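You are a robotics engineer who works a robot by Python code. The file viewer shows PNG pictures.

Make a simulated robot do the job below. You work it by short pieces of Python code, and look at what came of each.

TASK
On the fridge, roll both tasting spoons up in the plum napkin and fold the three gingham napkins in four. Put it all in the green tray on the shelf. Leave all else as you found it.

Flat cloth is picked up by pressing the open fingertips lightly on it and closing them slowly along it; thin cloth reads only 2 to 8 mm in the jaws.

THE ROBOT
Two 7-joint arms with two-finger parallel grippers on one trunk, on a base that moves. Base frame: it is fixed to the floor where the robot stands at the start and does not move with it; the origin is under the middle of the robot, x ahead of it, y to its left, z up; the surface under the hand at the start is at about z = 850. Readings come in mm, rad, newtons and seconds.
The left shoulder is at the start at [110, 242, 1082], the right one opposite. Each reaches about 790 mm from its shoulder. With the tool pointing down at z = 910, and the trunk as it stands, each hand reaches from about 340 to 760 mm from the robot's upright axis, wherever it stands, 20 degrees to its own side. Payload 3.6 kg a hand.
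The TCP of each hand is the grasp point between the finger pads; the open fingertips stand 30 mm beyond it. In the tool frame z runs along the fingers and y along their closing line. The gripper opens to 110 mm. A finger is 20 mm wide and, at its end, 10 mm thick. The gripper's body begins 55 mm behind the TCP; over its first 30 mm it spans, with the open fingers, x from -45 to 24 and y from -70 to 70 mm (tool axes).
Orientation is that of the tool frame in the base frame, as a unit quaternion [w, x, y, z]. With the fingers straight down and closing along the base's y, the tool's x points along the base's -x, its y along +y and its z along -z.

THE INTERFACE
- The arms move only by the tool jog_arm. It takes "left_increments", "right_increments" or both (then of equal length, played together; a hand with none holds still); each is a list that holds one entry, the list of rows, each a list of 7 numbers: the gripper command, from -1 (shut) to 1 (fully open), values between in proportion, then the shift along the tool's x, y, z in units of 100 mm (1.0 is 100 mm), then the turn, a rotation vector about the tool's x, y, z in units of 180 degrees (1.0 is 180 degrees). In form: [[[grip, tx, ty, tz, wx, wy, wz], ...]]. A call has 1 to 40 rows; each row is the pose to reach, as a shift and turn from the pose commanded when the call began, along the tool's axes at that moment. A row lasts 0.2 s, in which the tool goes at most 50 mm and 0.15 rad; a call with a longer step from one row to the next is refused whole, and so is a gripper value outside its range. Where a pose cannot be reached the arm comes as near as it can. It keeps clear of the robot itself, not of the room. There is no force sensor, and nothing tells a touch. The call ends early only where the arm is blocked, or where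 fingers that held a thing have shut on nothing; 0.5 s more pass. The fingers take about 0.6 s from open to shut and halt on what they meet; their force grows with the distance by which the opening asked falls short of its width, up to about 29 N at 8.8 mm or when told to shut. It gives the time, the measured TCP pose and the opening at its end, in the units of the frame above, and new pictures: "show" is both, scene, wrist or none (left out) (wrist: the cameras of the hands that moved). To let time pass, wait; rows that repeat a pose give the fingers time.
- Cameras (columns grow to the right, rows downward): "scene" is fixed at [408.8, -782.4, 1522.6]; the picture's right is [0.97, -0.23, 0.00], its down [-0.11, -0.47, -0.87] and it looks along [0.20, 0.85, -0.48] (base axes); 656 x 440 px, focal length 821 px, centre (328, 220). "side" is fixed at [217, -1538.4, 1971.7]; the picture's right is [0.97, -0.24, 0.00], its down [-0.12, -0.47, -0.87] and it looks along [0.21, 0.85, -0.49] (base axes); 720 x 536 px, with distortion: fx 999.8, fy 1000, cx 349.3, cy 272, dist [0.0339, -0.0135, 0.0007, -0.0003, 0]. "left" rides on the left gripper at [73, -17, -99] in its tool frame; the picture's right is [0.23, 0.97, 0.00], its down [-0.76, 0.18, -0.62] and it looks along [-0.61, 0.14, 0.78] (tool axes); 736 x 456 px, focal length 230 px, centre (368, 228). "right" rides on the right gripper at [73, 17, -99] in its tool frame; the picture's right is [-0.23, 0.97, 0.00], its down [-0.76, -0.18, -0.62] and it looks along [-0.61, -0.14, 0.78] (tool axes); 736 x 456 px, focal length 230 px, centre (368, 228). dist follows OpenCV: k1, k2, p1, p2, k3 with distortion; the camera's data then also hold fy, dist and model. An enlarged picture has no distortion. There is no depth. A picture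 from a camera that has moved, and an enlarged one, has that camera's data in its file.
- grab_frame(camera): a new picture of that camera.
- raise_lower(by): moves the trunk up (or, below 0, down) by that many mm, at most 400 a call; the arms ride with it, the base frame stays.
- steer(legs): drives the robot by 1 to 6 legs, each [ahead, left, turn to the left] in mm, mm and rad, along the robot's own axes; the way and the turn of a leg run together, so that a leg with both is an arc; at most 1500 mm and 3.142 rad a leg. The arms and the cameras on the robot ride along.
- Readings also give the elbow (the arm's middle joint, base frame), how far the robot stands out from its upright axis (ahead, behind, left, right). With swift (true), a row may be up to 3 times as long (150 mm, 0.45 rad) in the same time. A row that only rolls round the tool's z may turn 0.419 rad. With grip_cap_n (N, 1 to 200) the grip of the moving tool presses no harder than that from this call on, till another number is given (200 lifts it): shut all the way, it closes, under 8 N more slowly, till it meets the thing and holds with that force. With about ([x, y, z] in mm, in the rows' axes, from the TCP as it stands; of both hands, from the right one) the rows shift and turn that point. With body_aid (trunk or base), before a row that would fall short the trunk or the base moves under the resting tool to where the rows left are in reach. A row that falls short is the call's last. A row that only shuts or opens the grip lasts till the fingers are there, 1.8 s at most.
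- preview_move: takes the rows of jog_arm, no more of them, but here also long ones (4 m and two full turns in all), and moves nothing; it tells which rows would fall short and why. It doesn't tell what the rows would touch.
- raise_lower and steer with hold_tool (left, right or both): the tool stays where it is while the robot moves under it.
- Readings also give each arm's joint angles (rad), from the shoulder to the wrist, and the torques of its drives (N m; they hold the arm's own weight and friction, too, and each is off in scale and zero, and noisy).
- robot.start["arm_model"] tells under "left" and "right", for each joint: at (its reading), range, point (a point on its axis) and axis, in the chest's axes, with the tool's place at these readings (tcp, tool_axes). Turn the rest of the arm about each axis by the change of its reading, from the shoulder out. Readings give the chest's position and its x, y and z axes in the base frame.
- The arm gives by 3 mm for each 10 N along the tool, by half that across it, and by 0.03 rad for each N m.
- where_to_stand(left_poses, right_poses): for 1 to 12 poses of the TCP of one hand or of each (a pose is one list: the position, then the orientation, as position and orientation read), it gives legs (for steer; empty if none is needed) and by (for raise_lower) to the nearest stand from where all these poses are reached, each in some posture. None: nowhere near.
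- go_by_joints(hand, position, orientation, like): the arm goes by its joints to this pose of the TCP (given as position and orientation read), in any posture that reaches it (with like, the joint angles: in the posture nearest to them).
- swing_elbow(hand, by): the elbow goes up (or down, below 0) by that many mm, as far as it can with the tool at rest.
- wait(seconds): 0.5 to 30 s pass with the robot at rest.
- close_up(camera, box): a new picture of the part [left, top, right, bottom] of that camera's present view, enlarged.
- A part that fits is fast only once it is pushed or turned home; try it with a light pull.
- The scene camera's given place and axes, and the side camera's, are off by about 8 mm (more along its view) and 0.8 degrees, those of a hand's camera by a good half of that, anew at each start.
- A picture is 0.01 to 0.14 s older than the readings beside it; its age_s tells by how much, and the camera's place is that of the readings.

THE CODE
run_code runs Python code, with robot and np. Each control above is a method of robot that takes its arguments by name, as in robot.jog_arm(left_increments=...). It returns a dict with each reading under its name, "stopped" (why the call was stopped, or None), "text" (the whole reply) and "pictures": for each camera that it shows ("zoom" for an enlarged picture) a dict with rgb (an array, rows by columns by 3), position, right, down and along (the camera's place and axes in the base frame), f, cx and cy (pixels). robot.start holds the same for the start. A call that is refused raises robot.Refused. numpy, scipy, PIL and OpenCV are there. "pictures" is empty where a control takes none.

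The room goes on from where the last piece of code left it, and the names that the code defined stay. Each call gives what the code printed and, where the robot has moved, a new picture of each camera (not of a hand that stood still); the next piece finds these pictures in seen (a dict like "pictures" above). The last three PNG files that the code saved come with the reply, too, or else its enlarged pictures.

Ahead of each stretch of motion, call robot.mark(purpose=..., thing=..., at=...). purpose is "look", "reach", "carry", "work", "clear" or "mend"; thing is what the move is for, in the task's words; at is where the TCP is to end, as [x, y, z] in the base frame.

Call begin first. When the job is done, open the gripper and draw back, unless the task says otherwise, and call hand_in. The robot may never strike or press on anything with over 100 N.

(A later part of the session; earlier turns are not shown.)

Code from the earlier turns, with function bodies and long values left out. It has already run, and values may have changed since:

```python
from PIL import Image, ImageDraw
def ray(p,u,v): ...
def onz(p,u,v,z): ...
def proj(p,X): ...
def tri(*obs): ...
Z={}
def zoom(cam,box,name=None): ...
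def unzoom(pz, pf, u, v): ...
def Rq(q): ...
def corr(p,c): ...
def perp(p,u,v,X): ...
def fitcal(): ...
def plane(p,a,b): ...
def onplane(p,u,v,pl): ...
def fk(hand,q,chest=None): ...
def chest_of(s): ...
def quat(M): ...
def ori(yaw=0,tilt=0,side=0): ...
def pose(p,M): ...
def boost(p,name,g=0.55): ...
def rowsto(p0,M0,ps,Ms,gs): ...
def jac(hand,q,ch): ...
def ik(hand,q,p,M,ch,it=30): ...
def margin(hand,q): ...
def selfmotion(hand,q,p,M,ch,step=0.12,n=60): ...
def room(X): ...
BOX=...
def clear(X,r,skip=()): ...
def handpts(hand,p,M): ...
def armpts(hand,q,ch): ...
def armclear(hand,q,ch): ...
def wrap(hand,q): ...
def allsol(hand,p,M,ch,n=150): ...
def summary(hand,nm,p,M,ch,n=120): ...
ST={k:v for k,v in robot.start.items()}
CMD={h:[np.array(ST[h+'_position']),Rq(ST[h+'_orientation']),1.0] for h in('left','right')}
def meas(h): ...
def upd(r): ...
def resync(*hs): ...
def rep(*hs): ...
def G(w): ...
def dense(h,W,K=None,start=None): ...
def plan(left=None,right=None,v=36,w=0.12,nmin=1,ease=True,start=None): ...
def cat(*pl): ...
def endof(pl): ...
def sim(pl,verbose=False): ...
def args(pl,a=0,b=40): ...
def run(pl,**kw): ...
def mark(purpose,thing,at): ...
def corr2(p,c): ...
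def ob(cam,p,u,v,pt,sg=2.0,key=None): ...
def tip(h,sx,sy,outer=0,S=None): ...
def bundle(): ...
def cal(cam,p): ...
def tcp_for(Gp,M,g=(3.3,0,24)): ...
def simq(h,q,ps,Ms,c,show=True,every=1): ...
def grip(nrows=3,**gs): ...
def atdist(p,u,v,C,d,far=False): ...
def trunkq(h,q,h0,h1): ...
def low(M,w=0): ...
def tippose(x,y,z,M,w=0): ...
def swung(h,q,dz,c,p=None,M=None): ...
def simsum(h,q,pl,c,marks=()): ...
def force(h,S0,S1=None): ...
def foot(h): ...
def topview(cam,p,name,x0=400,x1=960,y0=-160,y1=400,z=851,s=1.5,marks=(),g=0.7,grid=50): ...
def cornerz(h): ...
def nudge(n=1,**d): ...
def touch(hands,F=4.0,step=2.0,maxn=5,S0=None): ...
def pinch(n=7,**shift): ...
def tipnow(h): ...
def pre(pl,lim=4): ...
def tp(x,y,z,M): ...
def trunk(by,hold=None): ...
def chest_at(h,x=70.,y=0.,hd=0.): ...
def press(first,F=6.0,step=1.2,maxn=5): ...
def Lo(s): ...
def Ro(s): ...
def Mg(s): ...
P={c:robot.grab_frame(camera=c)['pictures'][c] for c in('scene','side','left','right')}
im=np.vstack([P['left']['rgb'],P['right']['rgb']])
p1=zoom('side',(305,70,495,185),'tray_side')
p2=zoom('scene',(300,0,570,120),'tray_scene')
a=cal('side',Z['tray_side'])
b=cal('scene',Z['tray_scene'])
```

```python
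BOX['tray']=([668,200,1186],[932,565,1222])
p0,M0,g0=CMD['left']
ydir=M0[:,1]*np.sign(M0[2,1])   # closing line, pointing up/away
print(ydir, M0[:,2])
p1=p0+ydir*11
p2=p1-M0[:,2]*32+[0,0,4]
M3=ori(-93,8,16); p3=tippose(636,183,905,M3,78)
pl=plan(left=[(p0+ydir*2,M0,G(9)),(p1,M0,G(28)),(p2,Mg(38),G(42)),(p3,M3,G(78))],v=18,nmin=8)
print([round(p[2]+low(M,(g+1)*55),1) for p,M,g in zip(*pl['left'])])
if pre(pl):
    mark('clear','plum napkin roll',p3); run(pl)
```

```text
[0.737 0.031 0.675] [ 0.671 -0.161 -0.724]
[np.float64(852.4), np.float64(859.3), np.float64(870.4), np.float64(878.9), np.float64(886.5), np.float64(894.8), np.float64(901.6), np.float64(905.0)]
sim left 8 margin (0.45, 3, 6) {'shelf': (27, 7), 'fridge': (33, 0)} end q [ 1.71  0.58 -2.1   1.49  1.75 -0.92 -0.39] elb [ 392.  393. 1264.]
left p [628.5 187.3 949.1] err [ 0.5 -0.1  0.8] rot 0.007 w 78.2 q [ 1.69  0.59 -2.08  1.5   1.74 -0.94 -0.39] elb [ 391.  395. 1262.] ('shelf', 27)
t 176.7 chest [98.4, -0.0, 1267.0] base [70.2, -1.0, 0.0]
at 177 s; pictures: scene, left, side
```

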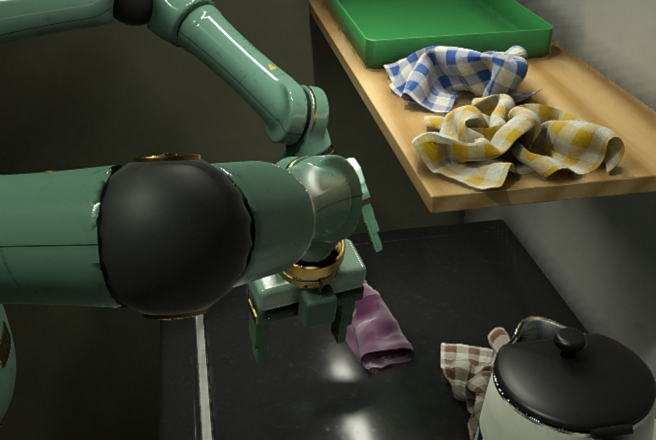

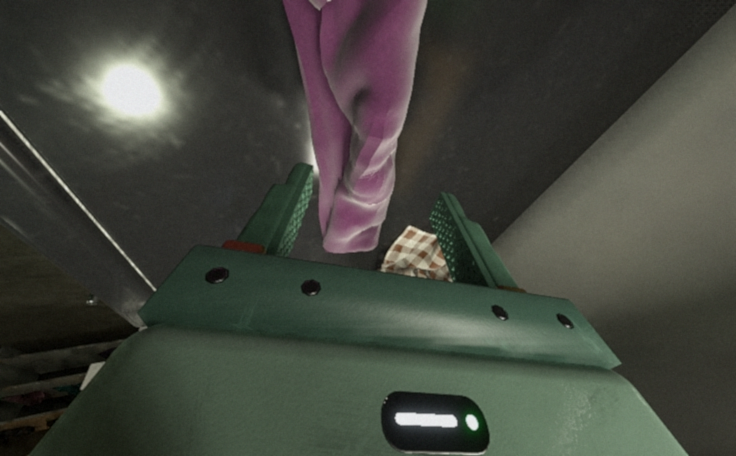

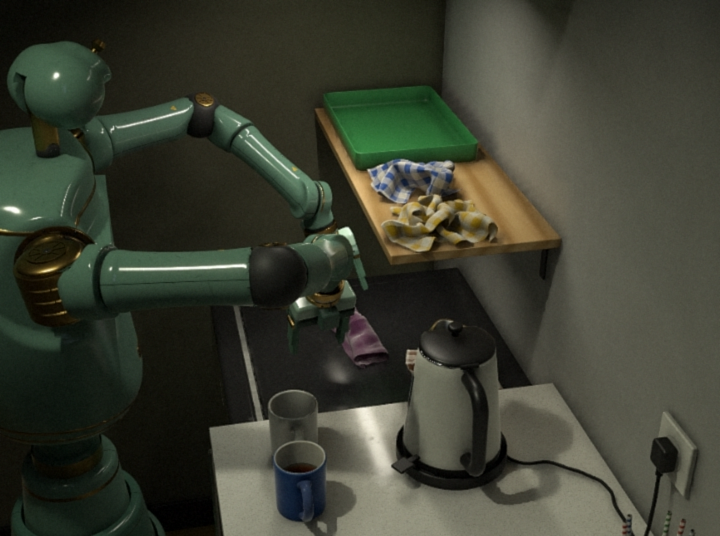

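```python
topview('left',seen['left'],'a.png',540,740,0,360,z=858,s=3,grid=25)
boost(zoom('scene',(330,270,440,385),'r1'),'b.png',0.6)
boost(zoom('left',(240,0,480,270),'r2'),'c.png',0.7)
```

```text
at 177 s; pictures: a.png, b.png, c.png
```

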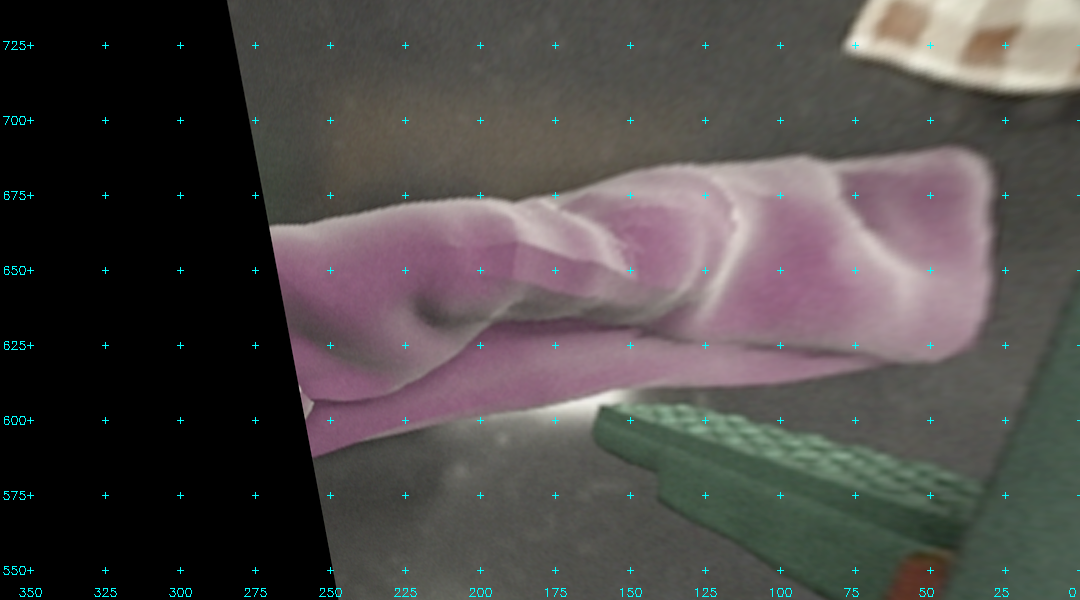

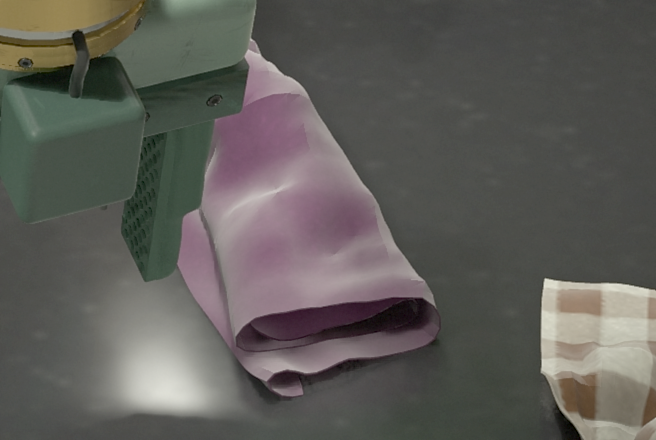

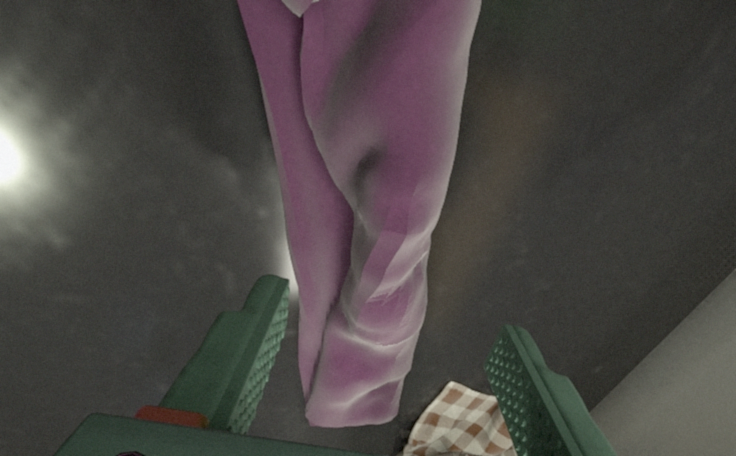

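```python
Mq=ori(-90,8,2); pq=tippose(638,183,848.5,Mq,92)
pa=tippose(637,183,885,ori(-91,8,7),92)
plg=plan(left=[(pa,ori(-91,8,7),G(92)),(pq,Mq,G(92))],v=20)
pre(plg)
for s in(50,55,60,65):
  for t in (8,0,-8):
    M=ori(-92,t,s); p=tp(872,372,1206,M); W=p-M[:,2]*190
    print(s,t,p.round(),W.round(),round(np.linalg.norm(W-[118,242,1263])))
```

```text
sim left 5 margin (0.5, 3, 0) {'shelf': (14, 1)} end q [ 1.5   0.41 -2.01  1.04  2.12 -1.12 -0.69] elb [ 409.  341. 1206.]
50 8 [ 849.  375. 1225.] [ 704.  398. 1346.] 612
50 0 [ 849.  373. 1225.] [ 704.  378. 1347.] 607
50 -8 [ 849.  370. 1225.] [ 703.  358. 1346.] 602
55 8 [ 848.  375. 1223.] [ 693.  396. 1331.] 599
55 0 [ 847.  373. 1223.] [ 692.  378. 1332.] 594
55 -8 [ 847.  370. 1223.] [ 691.  361. 1331.] 589
60 8 [ 846.  375. 1221.] [ 682.  394. 1315.] 587
60 0 [ 846.  373. 1221.] [ 682.  379. 1316.] 582
60 -8 [ 846.  371. 1221.] [ 681.  363. 1315.] 578
65 8 [ 845.  375. 1219.] [ 673.  392. 1298.] 576
65 0 [ 845.  373. 1219.] [ 673.  379. 1299.] 573
65 -8 [ 845.  371. 1219.] [ 672.  366. 1298.] 569
at 177 s; pictures: scene, side
```

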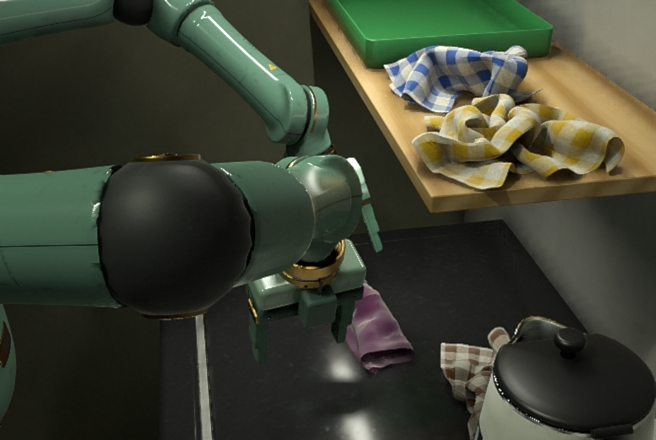

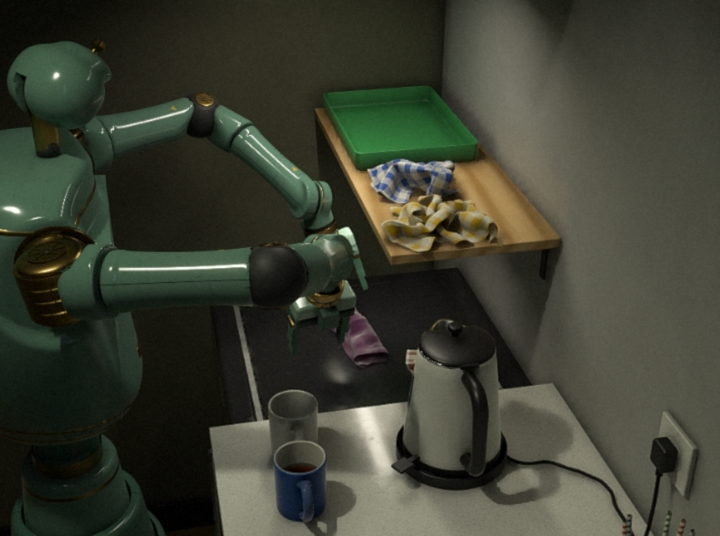

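```python
for H in (0,45,100,180,250,300,400): print(H,chest_at(H))
print(robot.start['arm_model']['left'])
```

```text
0 (array([ 157.929,    0.   , 1087.   ]), array([[ 0.968,  0.   ,  0.251],
       [ 0.   ,  1.   ,  0.   ],
       [-0.251,  0.   ,  0.968]]))
45 (array([ 140.138,    0.   , 1132.   ]), array([[ 0.98,  0.  ,  0.2 ],
       [ 0.  ,  1.  ,  0.  ],
       [-0.2 ,  0.  ,  0.98]]))
100 (array([ 124.073,    0.   , 1187.   ]), array([[ 0.988,  0.   ,  0.154],
       [ 0.   ,  1.   ,  0.   ],
       [-0.154,  0.   ,  0.988]]))
180 (array([ 100.505,    0.   , 1267.   ]), array([[ 0.996,  0.   ,  0.087],
       [ 0.   ,  1.   ,  0.   ],
       [-0.087,  0.   ,  0.996]]))
250 (array([  86.284,    0.   , 1337.   ]), array([[ 0.999,  0.   ,  0.047],
       [ 0.   ,  1.   ,  0.   ],
       [-0.047,  0.   ,  0.999]]))
300 (array([  80.965,    0.   , 1387.   ]), array([[ 1.   ,  0.   ,  0.031],
       [ 0.   ,  1.   ,  0.   ],
       [-0.031,  0.   ,  1.   ]]))
400 (array([  76.796,    0.   , 1487.   ]), array([[ 1.   ,  0.   ,  0.019],
       [ 0.   ,  1.   ,  0.   ],
       [-0.019,  0.   ,  1.   ]]))
{'at': [2.82499, 1.06919, -2.13471, 2.25182, 2.75465, -1.92073, 1.67098], 'range': [[-1.15192, 2.96706], [-0.40143, 2.56563], [-2.56563, 2.56563], [0.03491, 2.51327], [-2.86234, 2.86234], [-2.86234, 2.86234], [-3.00197, 3.00197]], 'point': [[19.3, 173.5, 0.2], [19.3, 241.6, 0.2], [33.3, 323.6, 43.0], [87.4, 503.3, 158.5], [148.6, 435.7, 190.7], [242.5, 265.8, 216.3], [255.8, 265.6, 162.9]], 'axis': [[0.0, -1.0, -0.0001], [-0.9505, -0.0001, 0.3108], [-0.1494, -0.8767, -0.4572], [0.6577, 0.2571, -0.7081], [-0.4796, 0.8678, -0.1304], [-0.9571, 0.0889, 0.2758], [-0.2427, 0.0037, 0.9701]], 'slides': [False, False, False, False, False, False, False], 'tcp': [288.6, 265.1, 32.0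], 'tool_axes': [[-0.9701, 0.0004, -0.2427], [0.0013, 1.0, -0.0035], [0.2427, -0.0037, -0.9701]]}
at 177 s; pictures: none, as the robot has not moved
```

```python
print(room(np.array([[670,208,1200],[919,200,1200],[930,556,1200],[683,564,1200],[640,-135,1183],[667,576,1183]])).round())
```

```text
[[ 662.  231. 1200.]
 [ 911.  232. 1200.]
 [ 910.  588. 1200.]
 [ 663.  587. 1200.]
 [ 644. -113. 1183.]
 [ 646.  599. 1183.]]
at 177 s; pictures: none, as the robot has not moved
```

```python
BOX.pop('tray')
BOX.update(trF=([660,229,1183],[666,590,1223]),trB=([907,229,1183],[913,590,1223]),trR=([660,229,1183],[913,235,1223]),trL=([660,584,1183],[913,590,1223]))
c=chest_of(ST); q=simq('left',np.array(ST['left_joint angles']),*plg['left'][:2],c,False)
def Mr(s,t=0): return ori(-92,t,s)
st={'left':(pq,Mq,-1)}
W=[(tp(625,186,900,Mr(10,7)),Mr(10,7),None),(tp(570,230,1010,Mr(28,4)),Mr(28,4),None),(tp(565,310,1180,Mr(45)),Mr(45),None),(tp(620,360,1295,Mr(54)),Mr(54),None),(tp(740,372,1300,Mr(57,-3)),Mr(57,-3),None)]
plc=plan(left=W,start=st,v=42)
q2=simsum('left',q,plc,c)
W2=[(tp(800,372,1245,Mr(57,-3)),Mr(57,-3),None),(tp(872,372,1208,Mr(57,-3)),Mr(57,-3),None)]
pld=plan(left=W2,start=endof(plc),v=25)
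q3=simsum('left',q2,pld,c)
simq('left',q,*cat(plc,pld)['left'][:2],c,True,2);
```

```text
left 17 bad 0 margin (np.float64(0.25), 4, 8) {'shelf': (28, 0), 'wallL': (-7, 10)} end q [ 2.33  0.93 -2.09  1.48  1.64 -0.93 -0.71] elb [ 288.  476. 1384.]
   left 8 bad 0 margin (np.float64(0.48), 3, 1) {'shelf': (11, 7), 'trF': (13, 3)} end q [ 1.87  0.52 -1.91  0.64  1.9  -0.69 -1.29] elb [ 398.  372. 1316.]
[630. 188. 903.] True [ 1.57  0.47 -2.05  1.22  2.02 -1.05 -0.59] [ 405.  361. 1228.] ('shelf', 28)
[593. 201. 971.] True [ 1.83  0.66 -2.19  1.72  1.63 -0.93 -0.2 ] [ 377.  415. 1294.] ('shelf', 61)
[ 556.  231. 1034.] True [ 2.03  0.87 -2.25  2.07  1.36 -1.03  0.08] [ 328.  466. 1328.] ('wallL', 57)
[ 548.  264. 1104.] True [ 2.21  1.04 -2.26  2.21  1.36 -1.14  0.06] [ 278.  499. 1344.] ('wallL', 25)
[ 544.  299. 1177.] True [ 2.41  1.2  -2.23  2.26  1.46 -1.24 -0.07] [ 229.  524. 1344.] ('wallL', 2)
[ 554.  333. 1254.] True [ 2.55  1.28 -2.17  2.18  1.61 -1.28 -0.26] [ 200.  534. 1343.] ('wallL', -7)
[ 594.  360. 1312.] True [ 2.57  1.22 -2.12  1.97  1.67 -1.21 -0.45] [ 209.  526. 1359.] ('wallL', 1)
[ 662.  370. 1316.] True [ 2.44  1.07 -2.11  1.71  1.62 -1.04 -0.59] [ 250.  503. 1377.] ('wallL', 23)
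[ 715.  372. 1316.] True [ 2.33  0.93 -2.09  1.48  1.64 -0.93 -0.71] [ 288.  476. 1384.] ('wallL', 48)
[ 741.  372. 1288.] True [ 2.24  0.88 -2.09  1.39  1.61 -0.83 -0.75] [ 308.  465. 1375.] ('trF', 41)
[ 779.  372. 1258.] True [ 2.12  0.78 -2.07  1.2   1.63 -0.73 -0.85] [ 339.  442. 1360.] ('trF', 13)
[ 822.  372. 1235.] True [ 1.97  0.64 -2.01  0.91  1.77 -0.67 -1.07] [ 375.  406. 1337.] ('trF', 19)
[ 847.  372. 1224.] True [ 1.87  0.52 -1.91  0.64  1.9  -0.69 -1.29] [ 398.  372. 1316.] ('shelf', 11)
at 177 s; pictures: none, as the robot has not moved
```

```python
def carryW():
    return [(tp(625,188,900,Mr(10,7)),Mr(10,7),None),(tp(578,205,1010,Mr(22,2)),Mr(22,2),None),(tp(575,212,1180,Mr(32,-2)),Mr(32,-2),None),(tp(635,250,1298,Mr(45,-3)),Mr(45,-3),None),(tp(765,368,1296,Mr(57,-3)),Mr(57,-3),None)]
plc=plan(left=carryW(),start=st,v=42)
q2=simsum('left',q,plc,c)
pld=plan(left=W2,start=endof(plc),v=25)
q3=simsum('left',q2,pld,c)
if pre(plg):
    mark('reach','plum napkin roll',pq); S0=dict(ST); run(plg); print(cornerz('left'),force('left',S0).round(1))
```

```text
left 17 bad 0 margin (np.float64(0.34), 3, 4) {'shelf': (28, 1)} end q [ 2.23  0.87 -1.99  1.36  1.64 -0.93 -0.76] elb [ 310.  463. 1375.]
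   left 8 bad 0 margin (np.float64(0.57), 3, 1) {'shelf': (11, 7), 'trF': (12, 4)} end q [ 1.85  0.52 -1.85  0.64  1.85 -0.71 -1.28] elb [ 398.  373. 1312.]
sim left 5 margin (0.5, 3, 0) {'shelf': (14, 1), 'trF': (44, 1), 'trR': (44, 1)} end q [ 1.5   0.41 -2.01  1.04  2.12 -1.12 -0.69] elb [ 409.  341. 1206.]
left p [637.6 187.2 881.7] err [0.6 0.  0.2] rot 0.006 w 92.1 q [ 1.48  0.41 -1.98  1.05  2.09 -1.13 -0.68] elb [ 408.  343. 1204.] ('shelf', 39)
t 178.3 chest [98.3, 0.1, 1267.0] base [70.2, -1.0, 0.0]
848.4734148423373 [ 4.6 -3.3 -6.5]
at 178 s; pictures: scene, left, side
```

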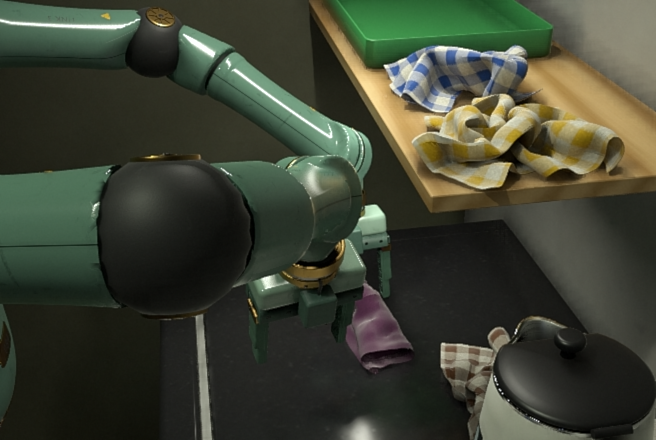

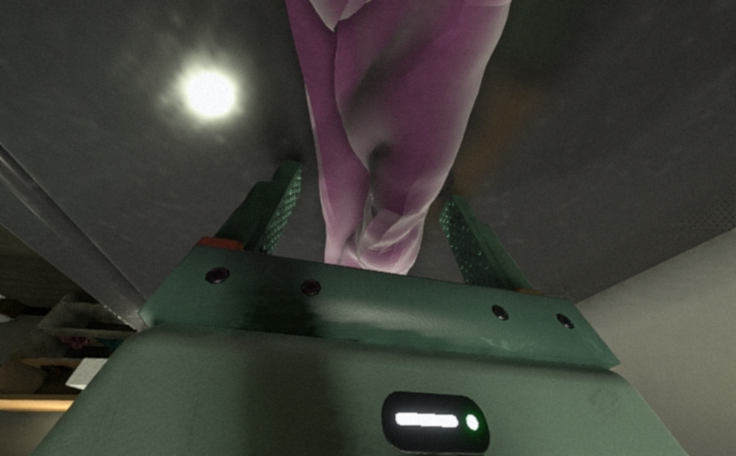

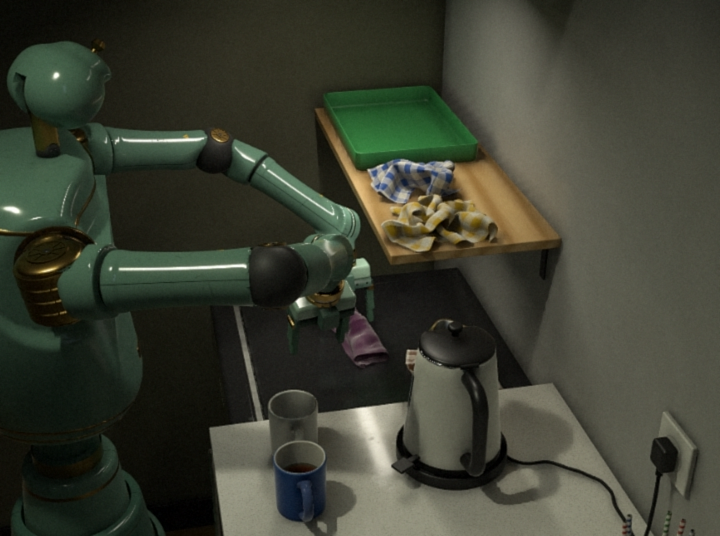

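```python
mark('reach','plum napkin roll',pq+[3,0,-2]); pinch(7,left=[3,0,-2.2]); print(cornerz('left'))
boost(zoom('left',(220,0,540,280)),'a.png',0.7)
boost(zoom('scene',(330,230,440,385)),'b.png',0.6)
```

```text
left p [640.6 187.2 880.4] err [0.6 0.  1.1] rot 0.005 w 5.9 q [ 1.48  0.4  -1.97  1.01  2.1  -1.14 -0.7 ] elb [ 408.  339. 1201.] ('shelf', 38)
t 187.0 chest [98.1, -0.0, 1267.0] base [70.3, -1.0, 0.0]
848.8820113657517
at 187 s; pictures: scene, left, side, a.png, b.png
```

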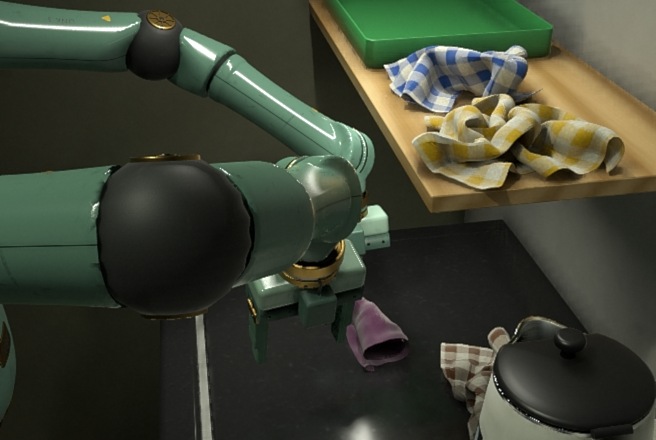

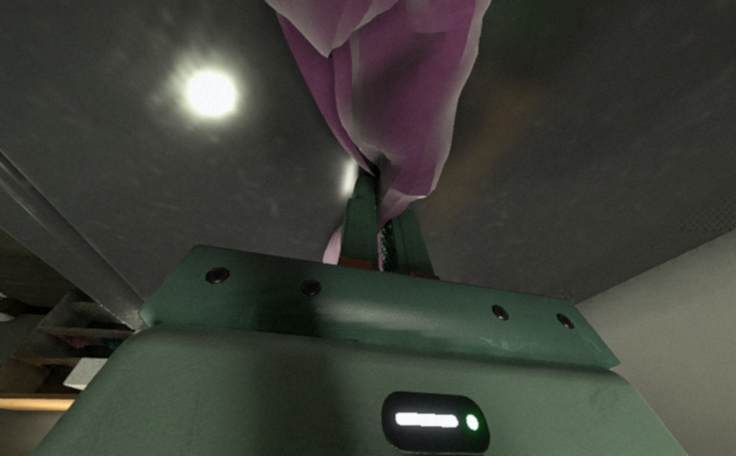

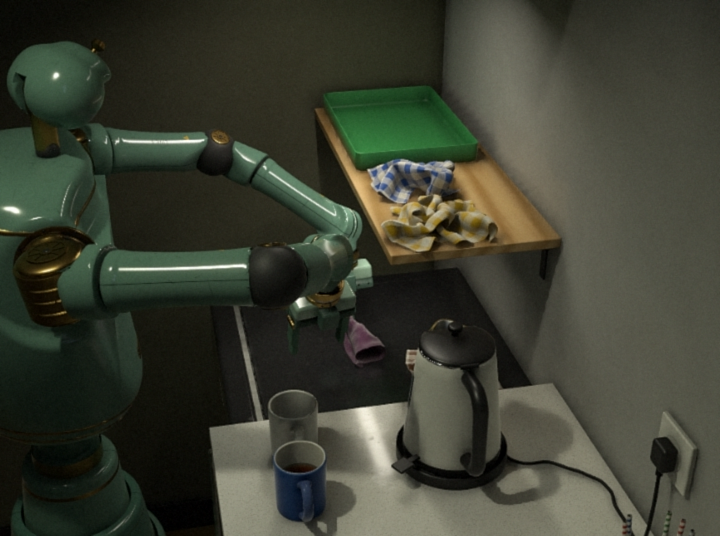

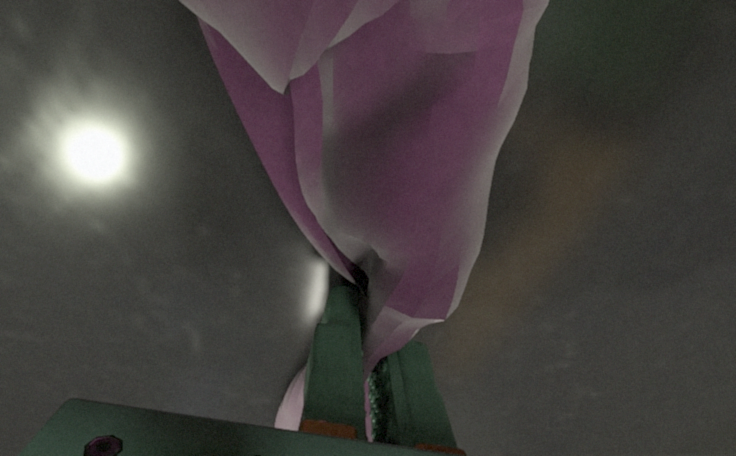

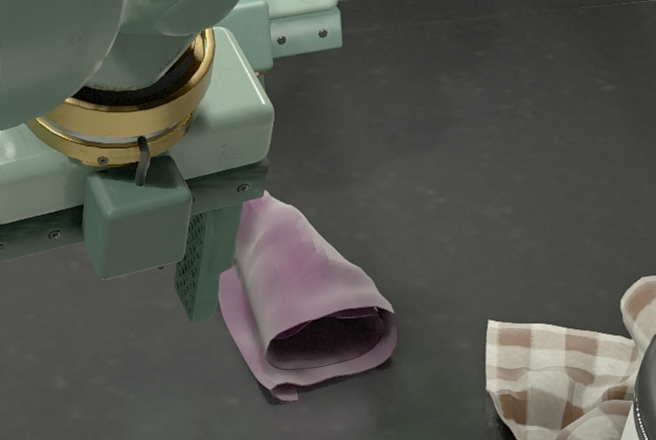

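```python
pl=plan(left=[(tp(628,188,895,Mr(10,7)),Mr(10,7),None),(tp(600,198,950,Mr(17,4)),Mr(17,4),None)],v=30)
if pre(pl):
    mark('carry','plum napkin roll',tp(872,372,1208,Mr(57,-3))); run(pl)
    boost(zoom('scene',(280,170,440,385)),'b.png',0.6)
    boost(robot.grab_frame(camera='right')['pictures']['right'],'a.png',0.7)
```

```text
sim left 6 margin (0.42, 3, 5) {'shelf': (26, 1)} end q [ 1.82  0.67 -2.14  1.73  1.64 -1.03 -0.16] elb [ 376.  417. 1292.]
left p [591.2 201.  979.2] err [-0.1  0.7  0.6] rot 0.006 w 5.3 q [ 1.84  0.67 -2.17  1.74  1.63 -1.   -0.16] elb [ 376.  416. 1297.] ('shelf', 62)
t 188.7 chest [98.3, 0.1, 1267.3] base [70.3, -1.0, 0.0]
at 189 s; pictures: scene, left, side, b.png, a.png
```

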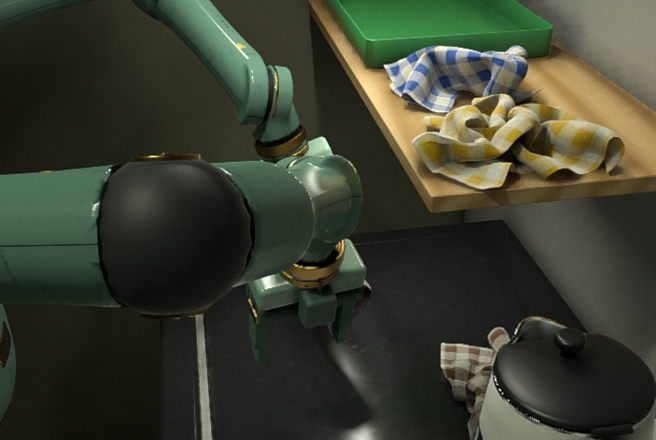

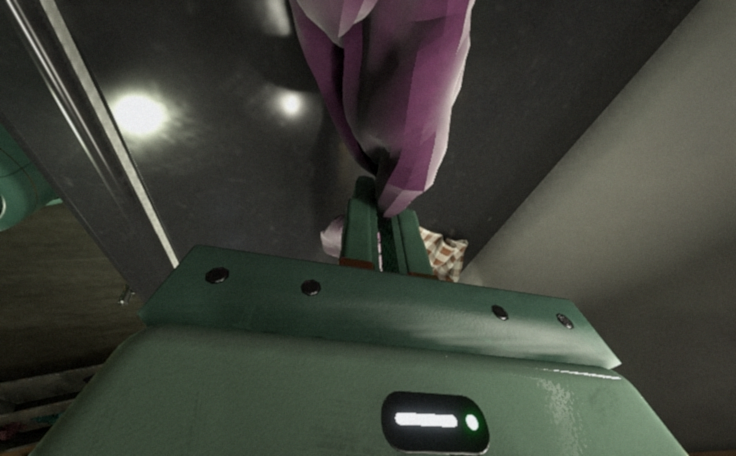

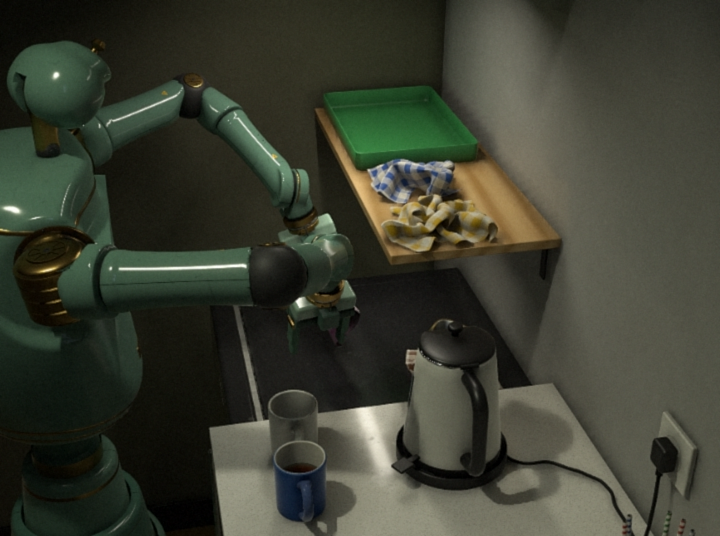

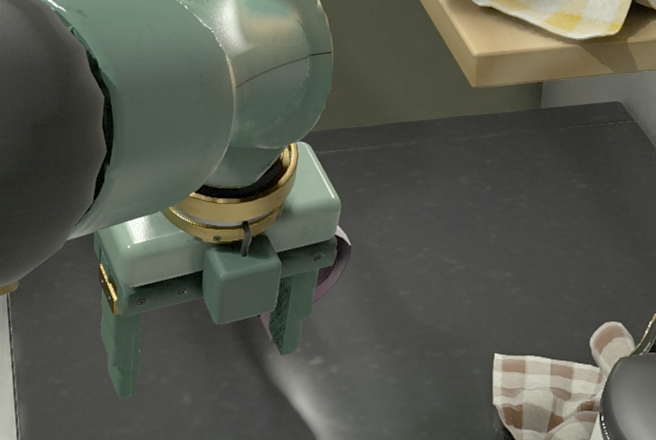

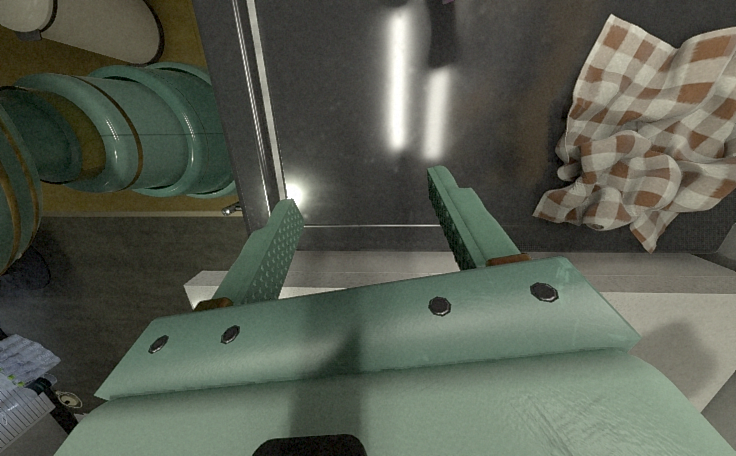

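```python
W=[(tp(578,212,1050,Mr(25,1)),Mr(25,1),None),(tp(572,216,1200,Mr(33,-2)),Mr(33,-2),None),(tp(625,258,1322,Mr(45,-3)),Mr(45,-3),None),(tp(765,368,1310,Mr(57,-3)),Mr(57,-3),None)]
pl=plan(left=W,v=42)
if pre(pl):
    run(pl)
    boost(zoom('side',(290,30,500,190)),'b.png',0.6)
```

```text
sim left 16 margin (0.38, 3, 1) {'shelf': (44, 2)} end q [ 2.21  0.87 -1.93  1.34  1.67 -0.98 -0.78] elb [ 312.  462. 1375.]
left p [ 740.   369.9 1326.3] err [ 0.2  1.9 -0. ] rot 0.005 w 5.3 q [ 2.2   0.87 -1.9   1.34  1.66 -0.99 -0.79] elb [ 312.  463. 1372.] ('wallL', 60)
t 192.9 chest [98.7, 0.3, 1266.5] base [70.2, -1.0, 0.0]
at 194 s; pictures: scene, left, side, b.png
```

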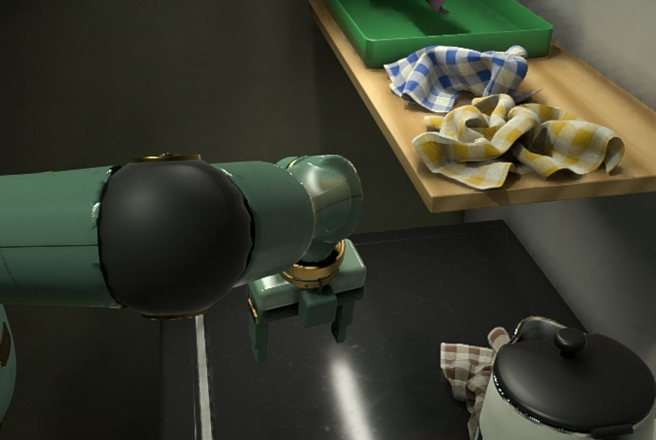

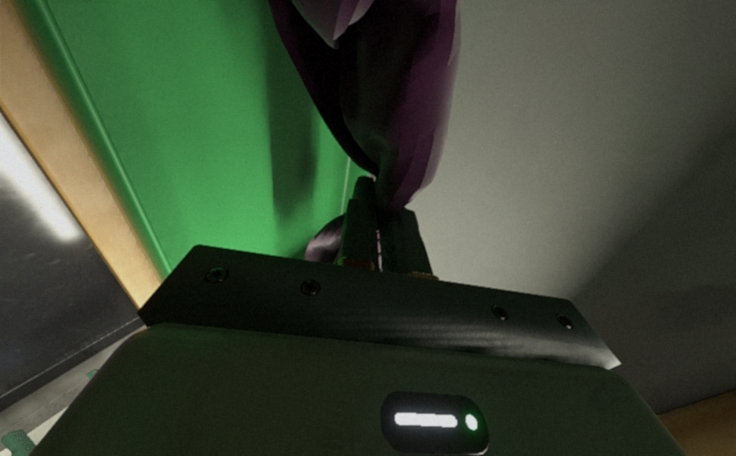

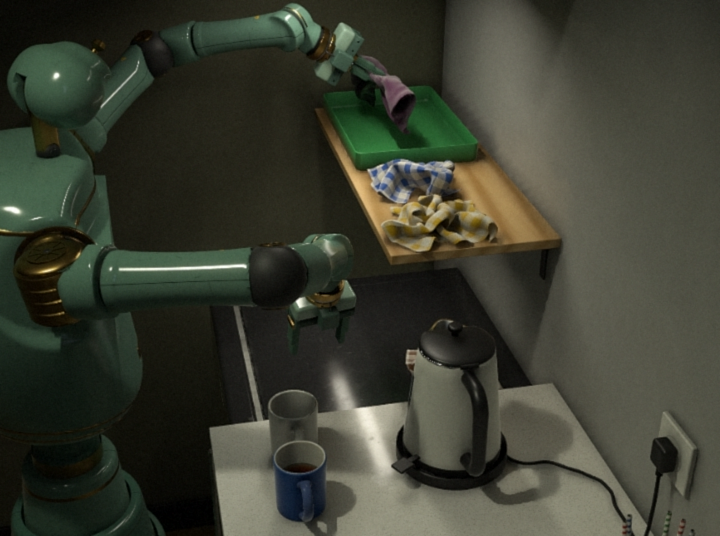

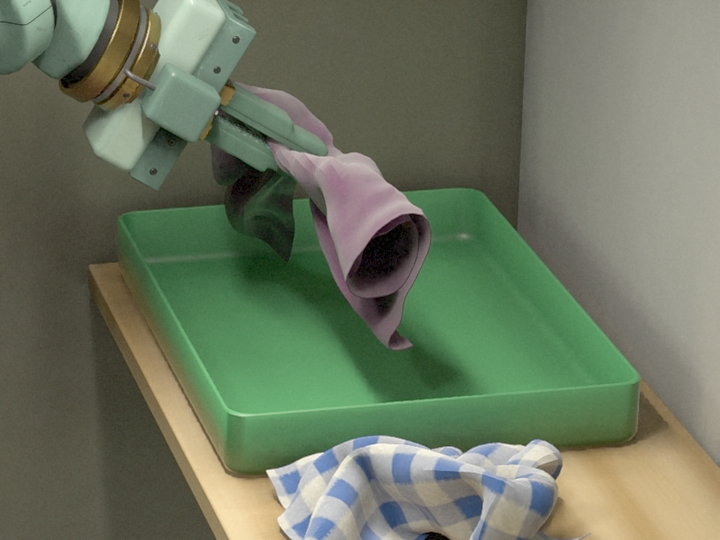

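```python
p1=zoom('side',(335,40,445,150),'h1'); p2=zoom('scene',(380,0,490,70),'h2')
boost(p1,'a.png',0.6); boost(p2,'b.png',0.6)
a=cal('side',p1)
print(proj(a,tipnow('left')) , tipnow('left'))
```

```text
[322.499 193.938] [ 765.  368. 1310.]
at 194 s; pictures: a.png, b.png
```

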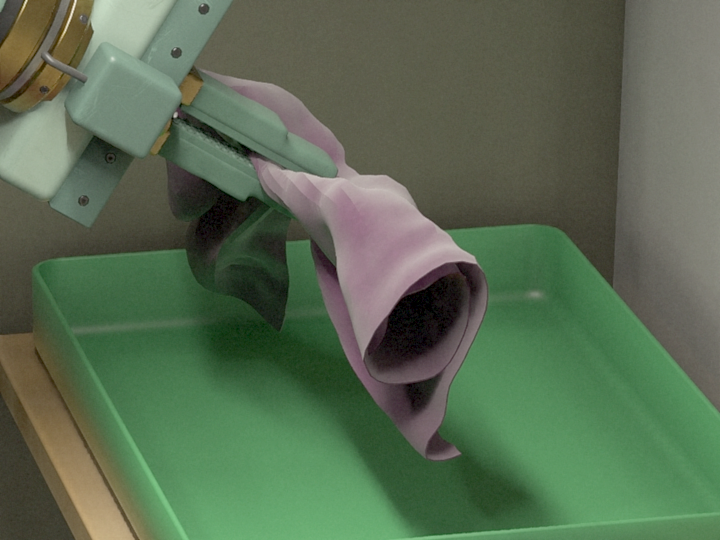

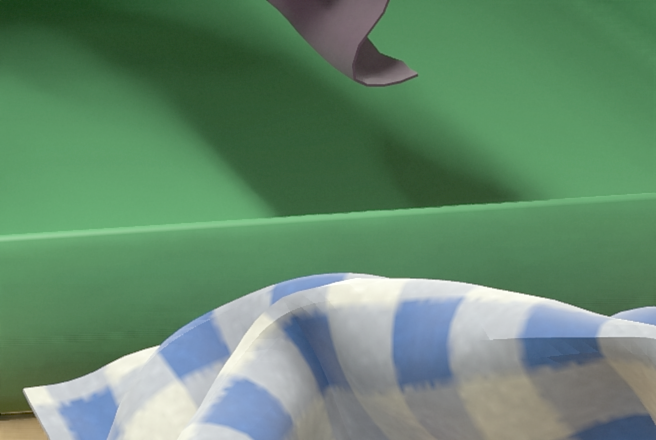

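```python
a=cal('side',Z['h1']); b=cal('scene',Z['h2'])
print(tri((a,460,455),(b,417,75)), tri((a,428,457),(b,355,82)))
def ony(p,u,v,y):
    o,d=ray(p,u,v); return o+d*(y-o[1])/d[1]
for y in(215,230,245): print(y,[ony(a,u,v,y).round() for u,v in[(425,322),(485,275),(366,365)]])
for y in(490,515): print(y,[ony(a,u,v,y).round() for u,v in[(281,330),(190,250)]])
```

```text
(array([ 784.884,  229.439, 1244.5  ]), [0.7, 0.7]) (array([ 774.062,  237.951, 1241.548]), [0.6, 0.6])
215 [array([ 764.,  215., 1308.]), array([ 788.,  215., 1325.]), array([ 740.,  215., 1292.])]
230 [array([ 768.,  230., 1302.]), array([ 792.,  230., 1319.]), array([ 744.,  230., 1286.])]
245 [array([ 773.,  245., 1296.]), array([ 797.,  245., 1314.]), array([ 749.,  245., 1280.])]
490 [array([ 782.,  490., 1206.]), array([ 740.,  490., 1247.])]
515 [array([ 789.,  515., 1197.]), array([ 746.,  515., 1238.])]
at 194 s; pictures: none, as the robot has not moved
```

```python
W=[(tp(772,371,1280,Mr(56,-1)),Mr(56,-1),None),(tp(806,372,1246,Mr(55,1)),Mr(55,1),None),(tp(845,372,1219,Mr(55,2)),Mr(55,2),None),(tp(874,372,1208,Mr(56,2)),Mr(56,2),None)]
pl=plan(left=W,v=22)
if pre(pl):
    run(pl)
    boost(zoom('side',(340,60,500,180),'h1'),'b.png',0.6)
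```

```text
sim left 9 margin (0.49, 4, 8) {'shelf': (14, 8), 'trF': (21, 5)} end q [ 1.81  0.49 -1.72  0.52  1.95 -0.78 -1.37] elb [ 404.  363. 1305.]
left p [ 849.2  374.1 1225.3] err [0.  0.6 0.5] rot 0.005 w 5.3 q [ 1.81  0.49 -1.7   0.53  1.93 -0.79 -1.36] elb [ 404.  364. 1304.] ('shelf', 14)
t 196.1 chest [98.8, 0.1, 1266.0] base [70.2, -1.0, 0.0]
at 196 s; pictures: scene, left, side, b.png
```

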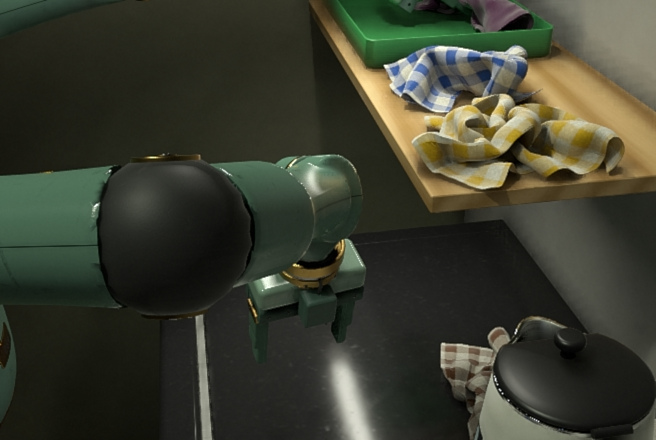

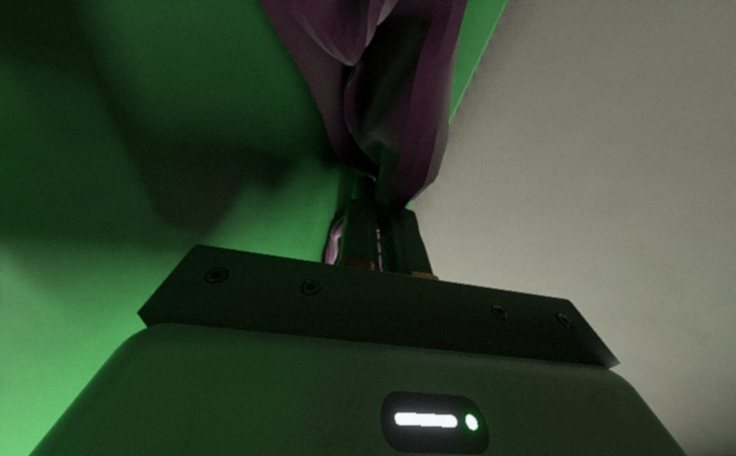

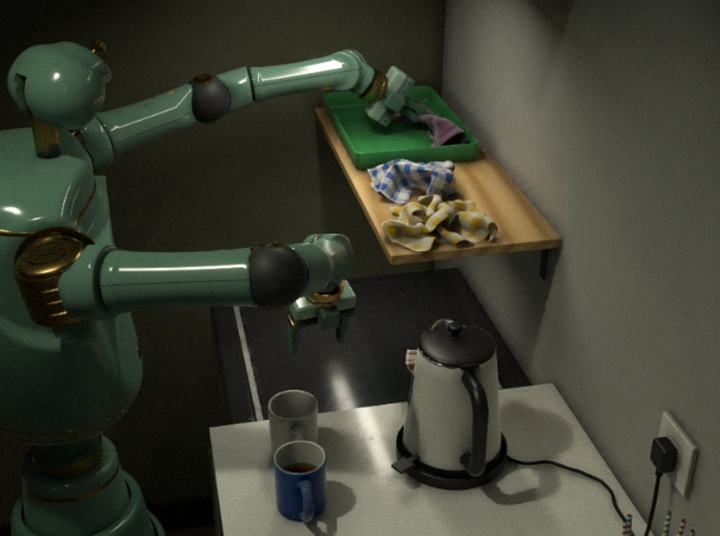

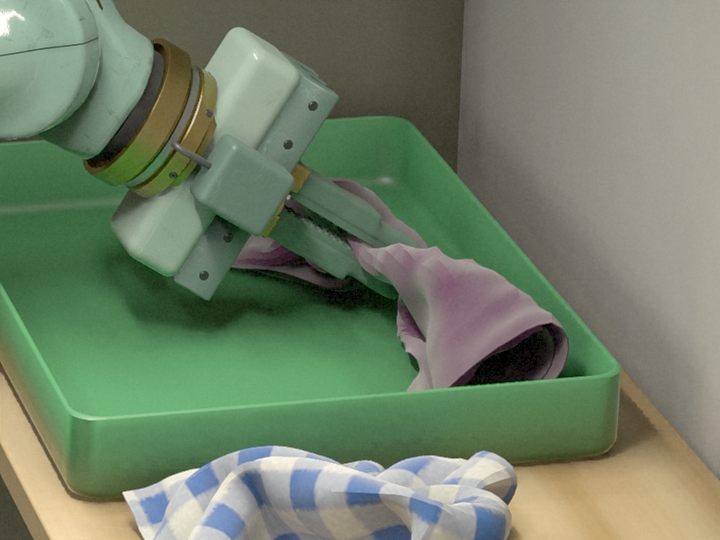

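```python
a=cal('side',Z['h1'])
print('left tail',onz(a,232,265,1188).round(),onz(a,350,288,1188).round(),'right far',onz(a,568,345,1215).round(),'right near tail',onz(a,410,388,1188).round(), 'left top',onz(a,345,180,1235).round())
boost(robot.grab_frame(camera='left')['pictures']['left'],'a.png',0.45)
boost(zoom('scene',(420,0,560,70),'h2'),'b.png',0.55)
```

```text
left tail [ 813.  457. 1188.] [ 859.  413. 1188.] right far [ 911.  253. 1215.] right near tail [ 848.  285. 1188.] left top [ 862.  434. 1235.]
at 196 s; pictures: a.png, b.png
```

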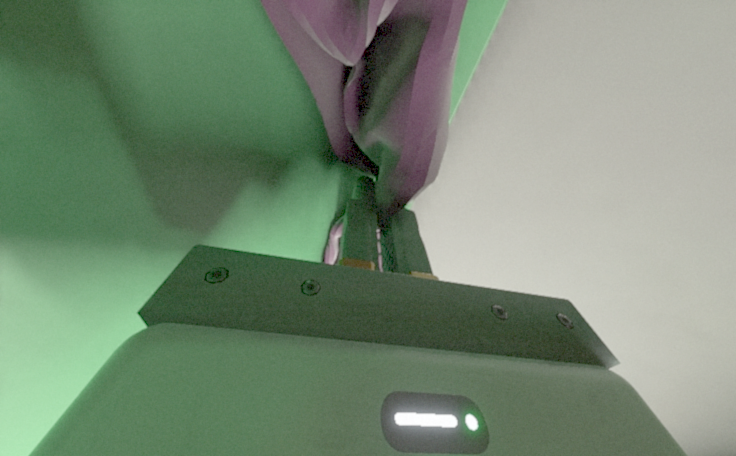

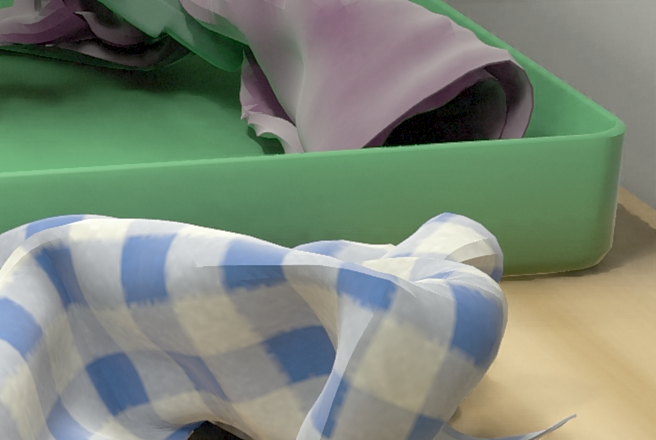

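```python
p0,M0,g0=CMD['left']
ydir=M0[:,1]*np.sign(M0[2,1])
p1=p0+ydir*10+[0,0,-1]
p2=p1-M0[:,2]*40+[0,0,3]
M3=ori(-90,2,40); p3=tp(745,345,1300,M3)
pl=plan(left=[(p0+ydir*2,M0,G(9)),(p1,M0,G(27)),(p2,Mr(54,2),G(36))],v=13,nmin=6,ease=False)
pl=cat(pl,plan(left=[(p3,M3,G(36))],start=endof(pl),v=32))
if pre(pl):
    mark('clear','plum napkin roll',p3); run(pl)
    boost(zoom('side',(340,60,500,180),'h1'),'b.png',0.6)
    topview('left',seen['left'],'a.png',660,960,180,580,z=1200,s=2.5,grid=25,g=0.55)
```

```text
sim left 12 margin (0.31, 4, 1) {'shelf': (19, 0), 'trF': (41, 5)} end q [ 2.2   0.73 -1.86  1.13  2.05 -1.37 -0.77] elb [ 337.  429. 1388.]
left p [ 724.4  347.3 1323.2] err [-1.3  1.5  0.2] rot 0.01 w 36.3 q [ 2.23  0.74 -1.91  1.15  2.06 -1.34 -0.77] elb [ 332.  431. 1393.] ('wallL', 92)
t 199.0 chest [98.3, 0.1, 1266.7] base [70.3, -1.0, 0.0]
at 199 s; pictures: scene, left, side, b.png, a.png
```

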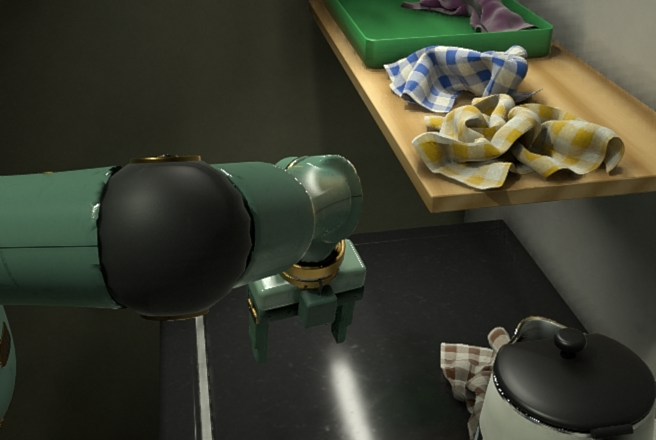

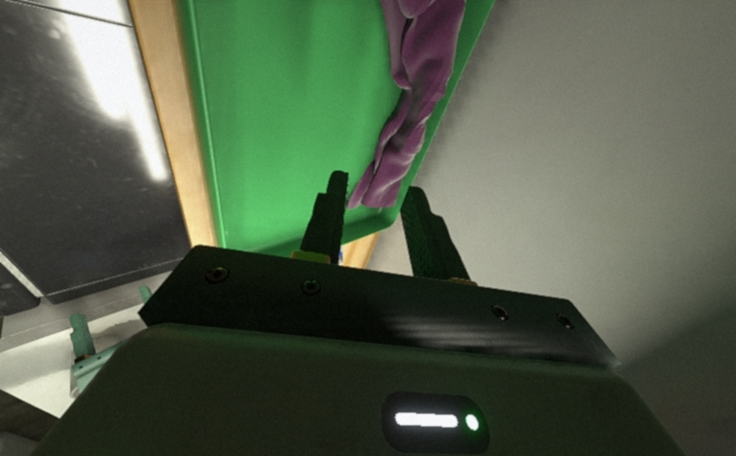

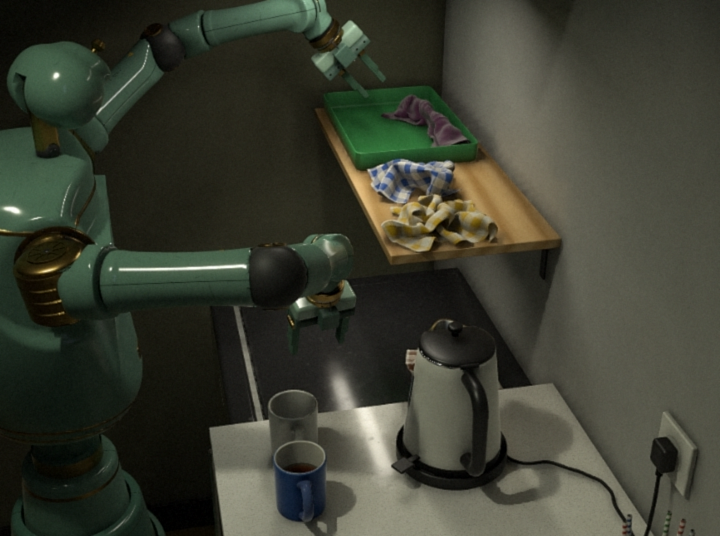

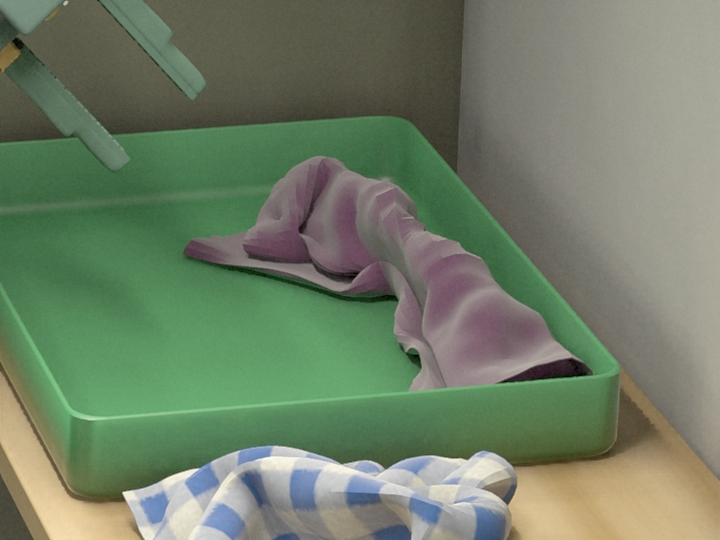

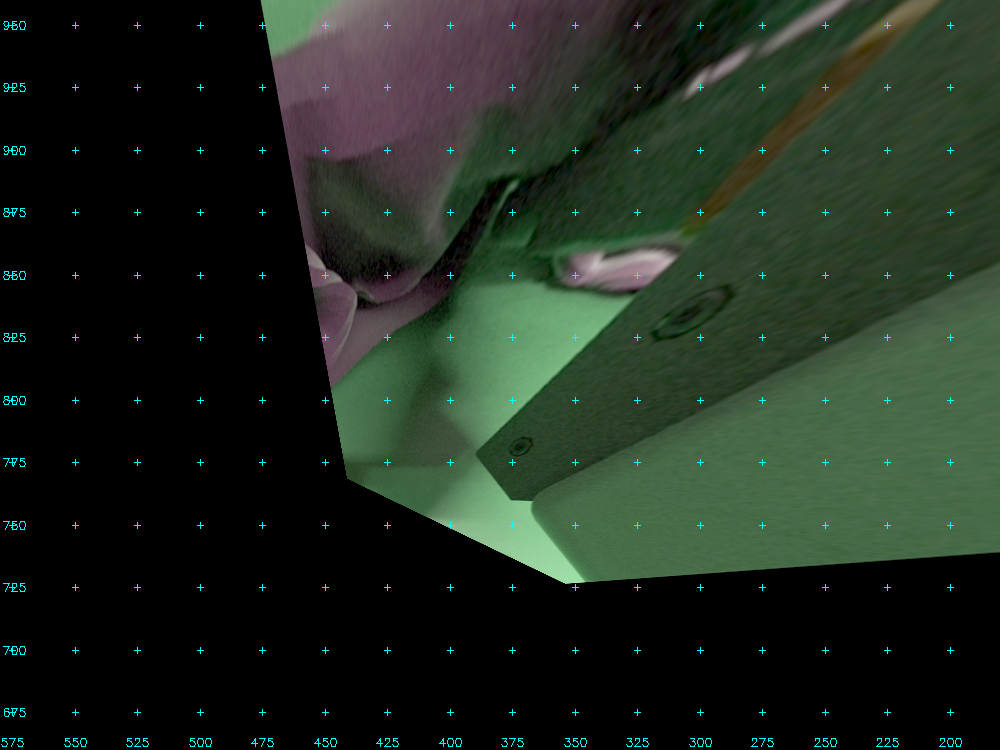

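```python
i1=topview('left',seen['left'],None,760,940,190,570,z=1200,s=2.8,grid=25,g=0.55)
p=zoom('side',(372,85,482,160),'h1')
i2=topview('side',p,None,760,940,190,570,z=1195,s=2.8,grid=25,g=0.55)
Image.fromarray(np.vstack([i1,i2])).save('a.png')
boost(zoom('side',(375,85,445,138),'h3'),'b.png',0.55)
boost(zoom('left',(300,0,540,230),'h4'),'c.png',0.55)
```

```text
at 199 s; pictures: a.png, b.png, c.png
```

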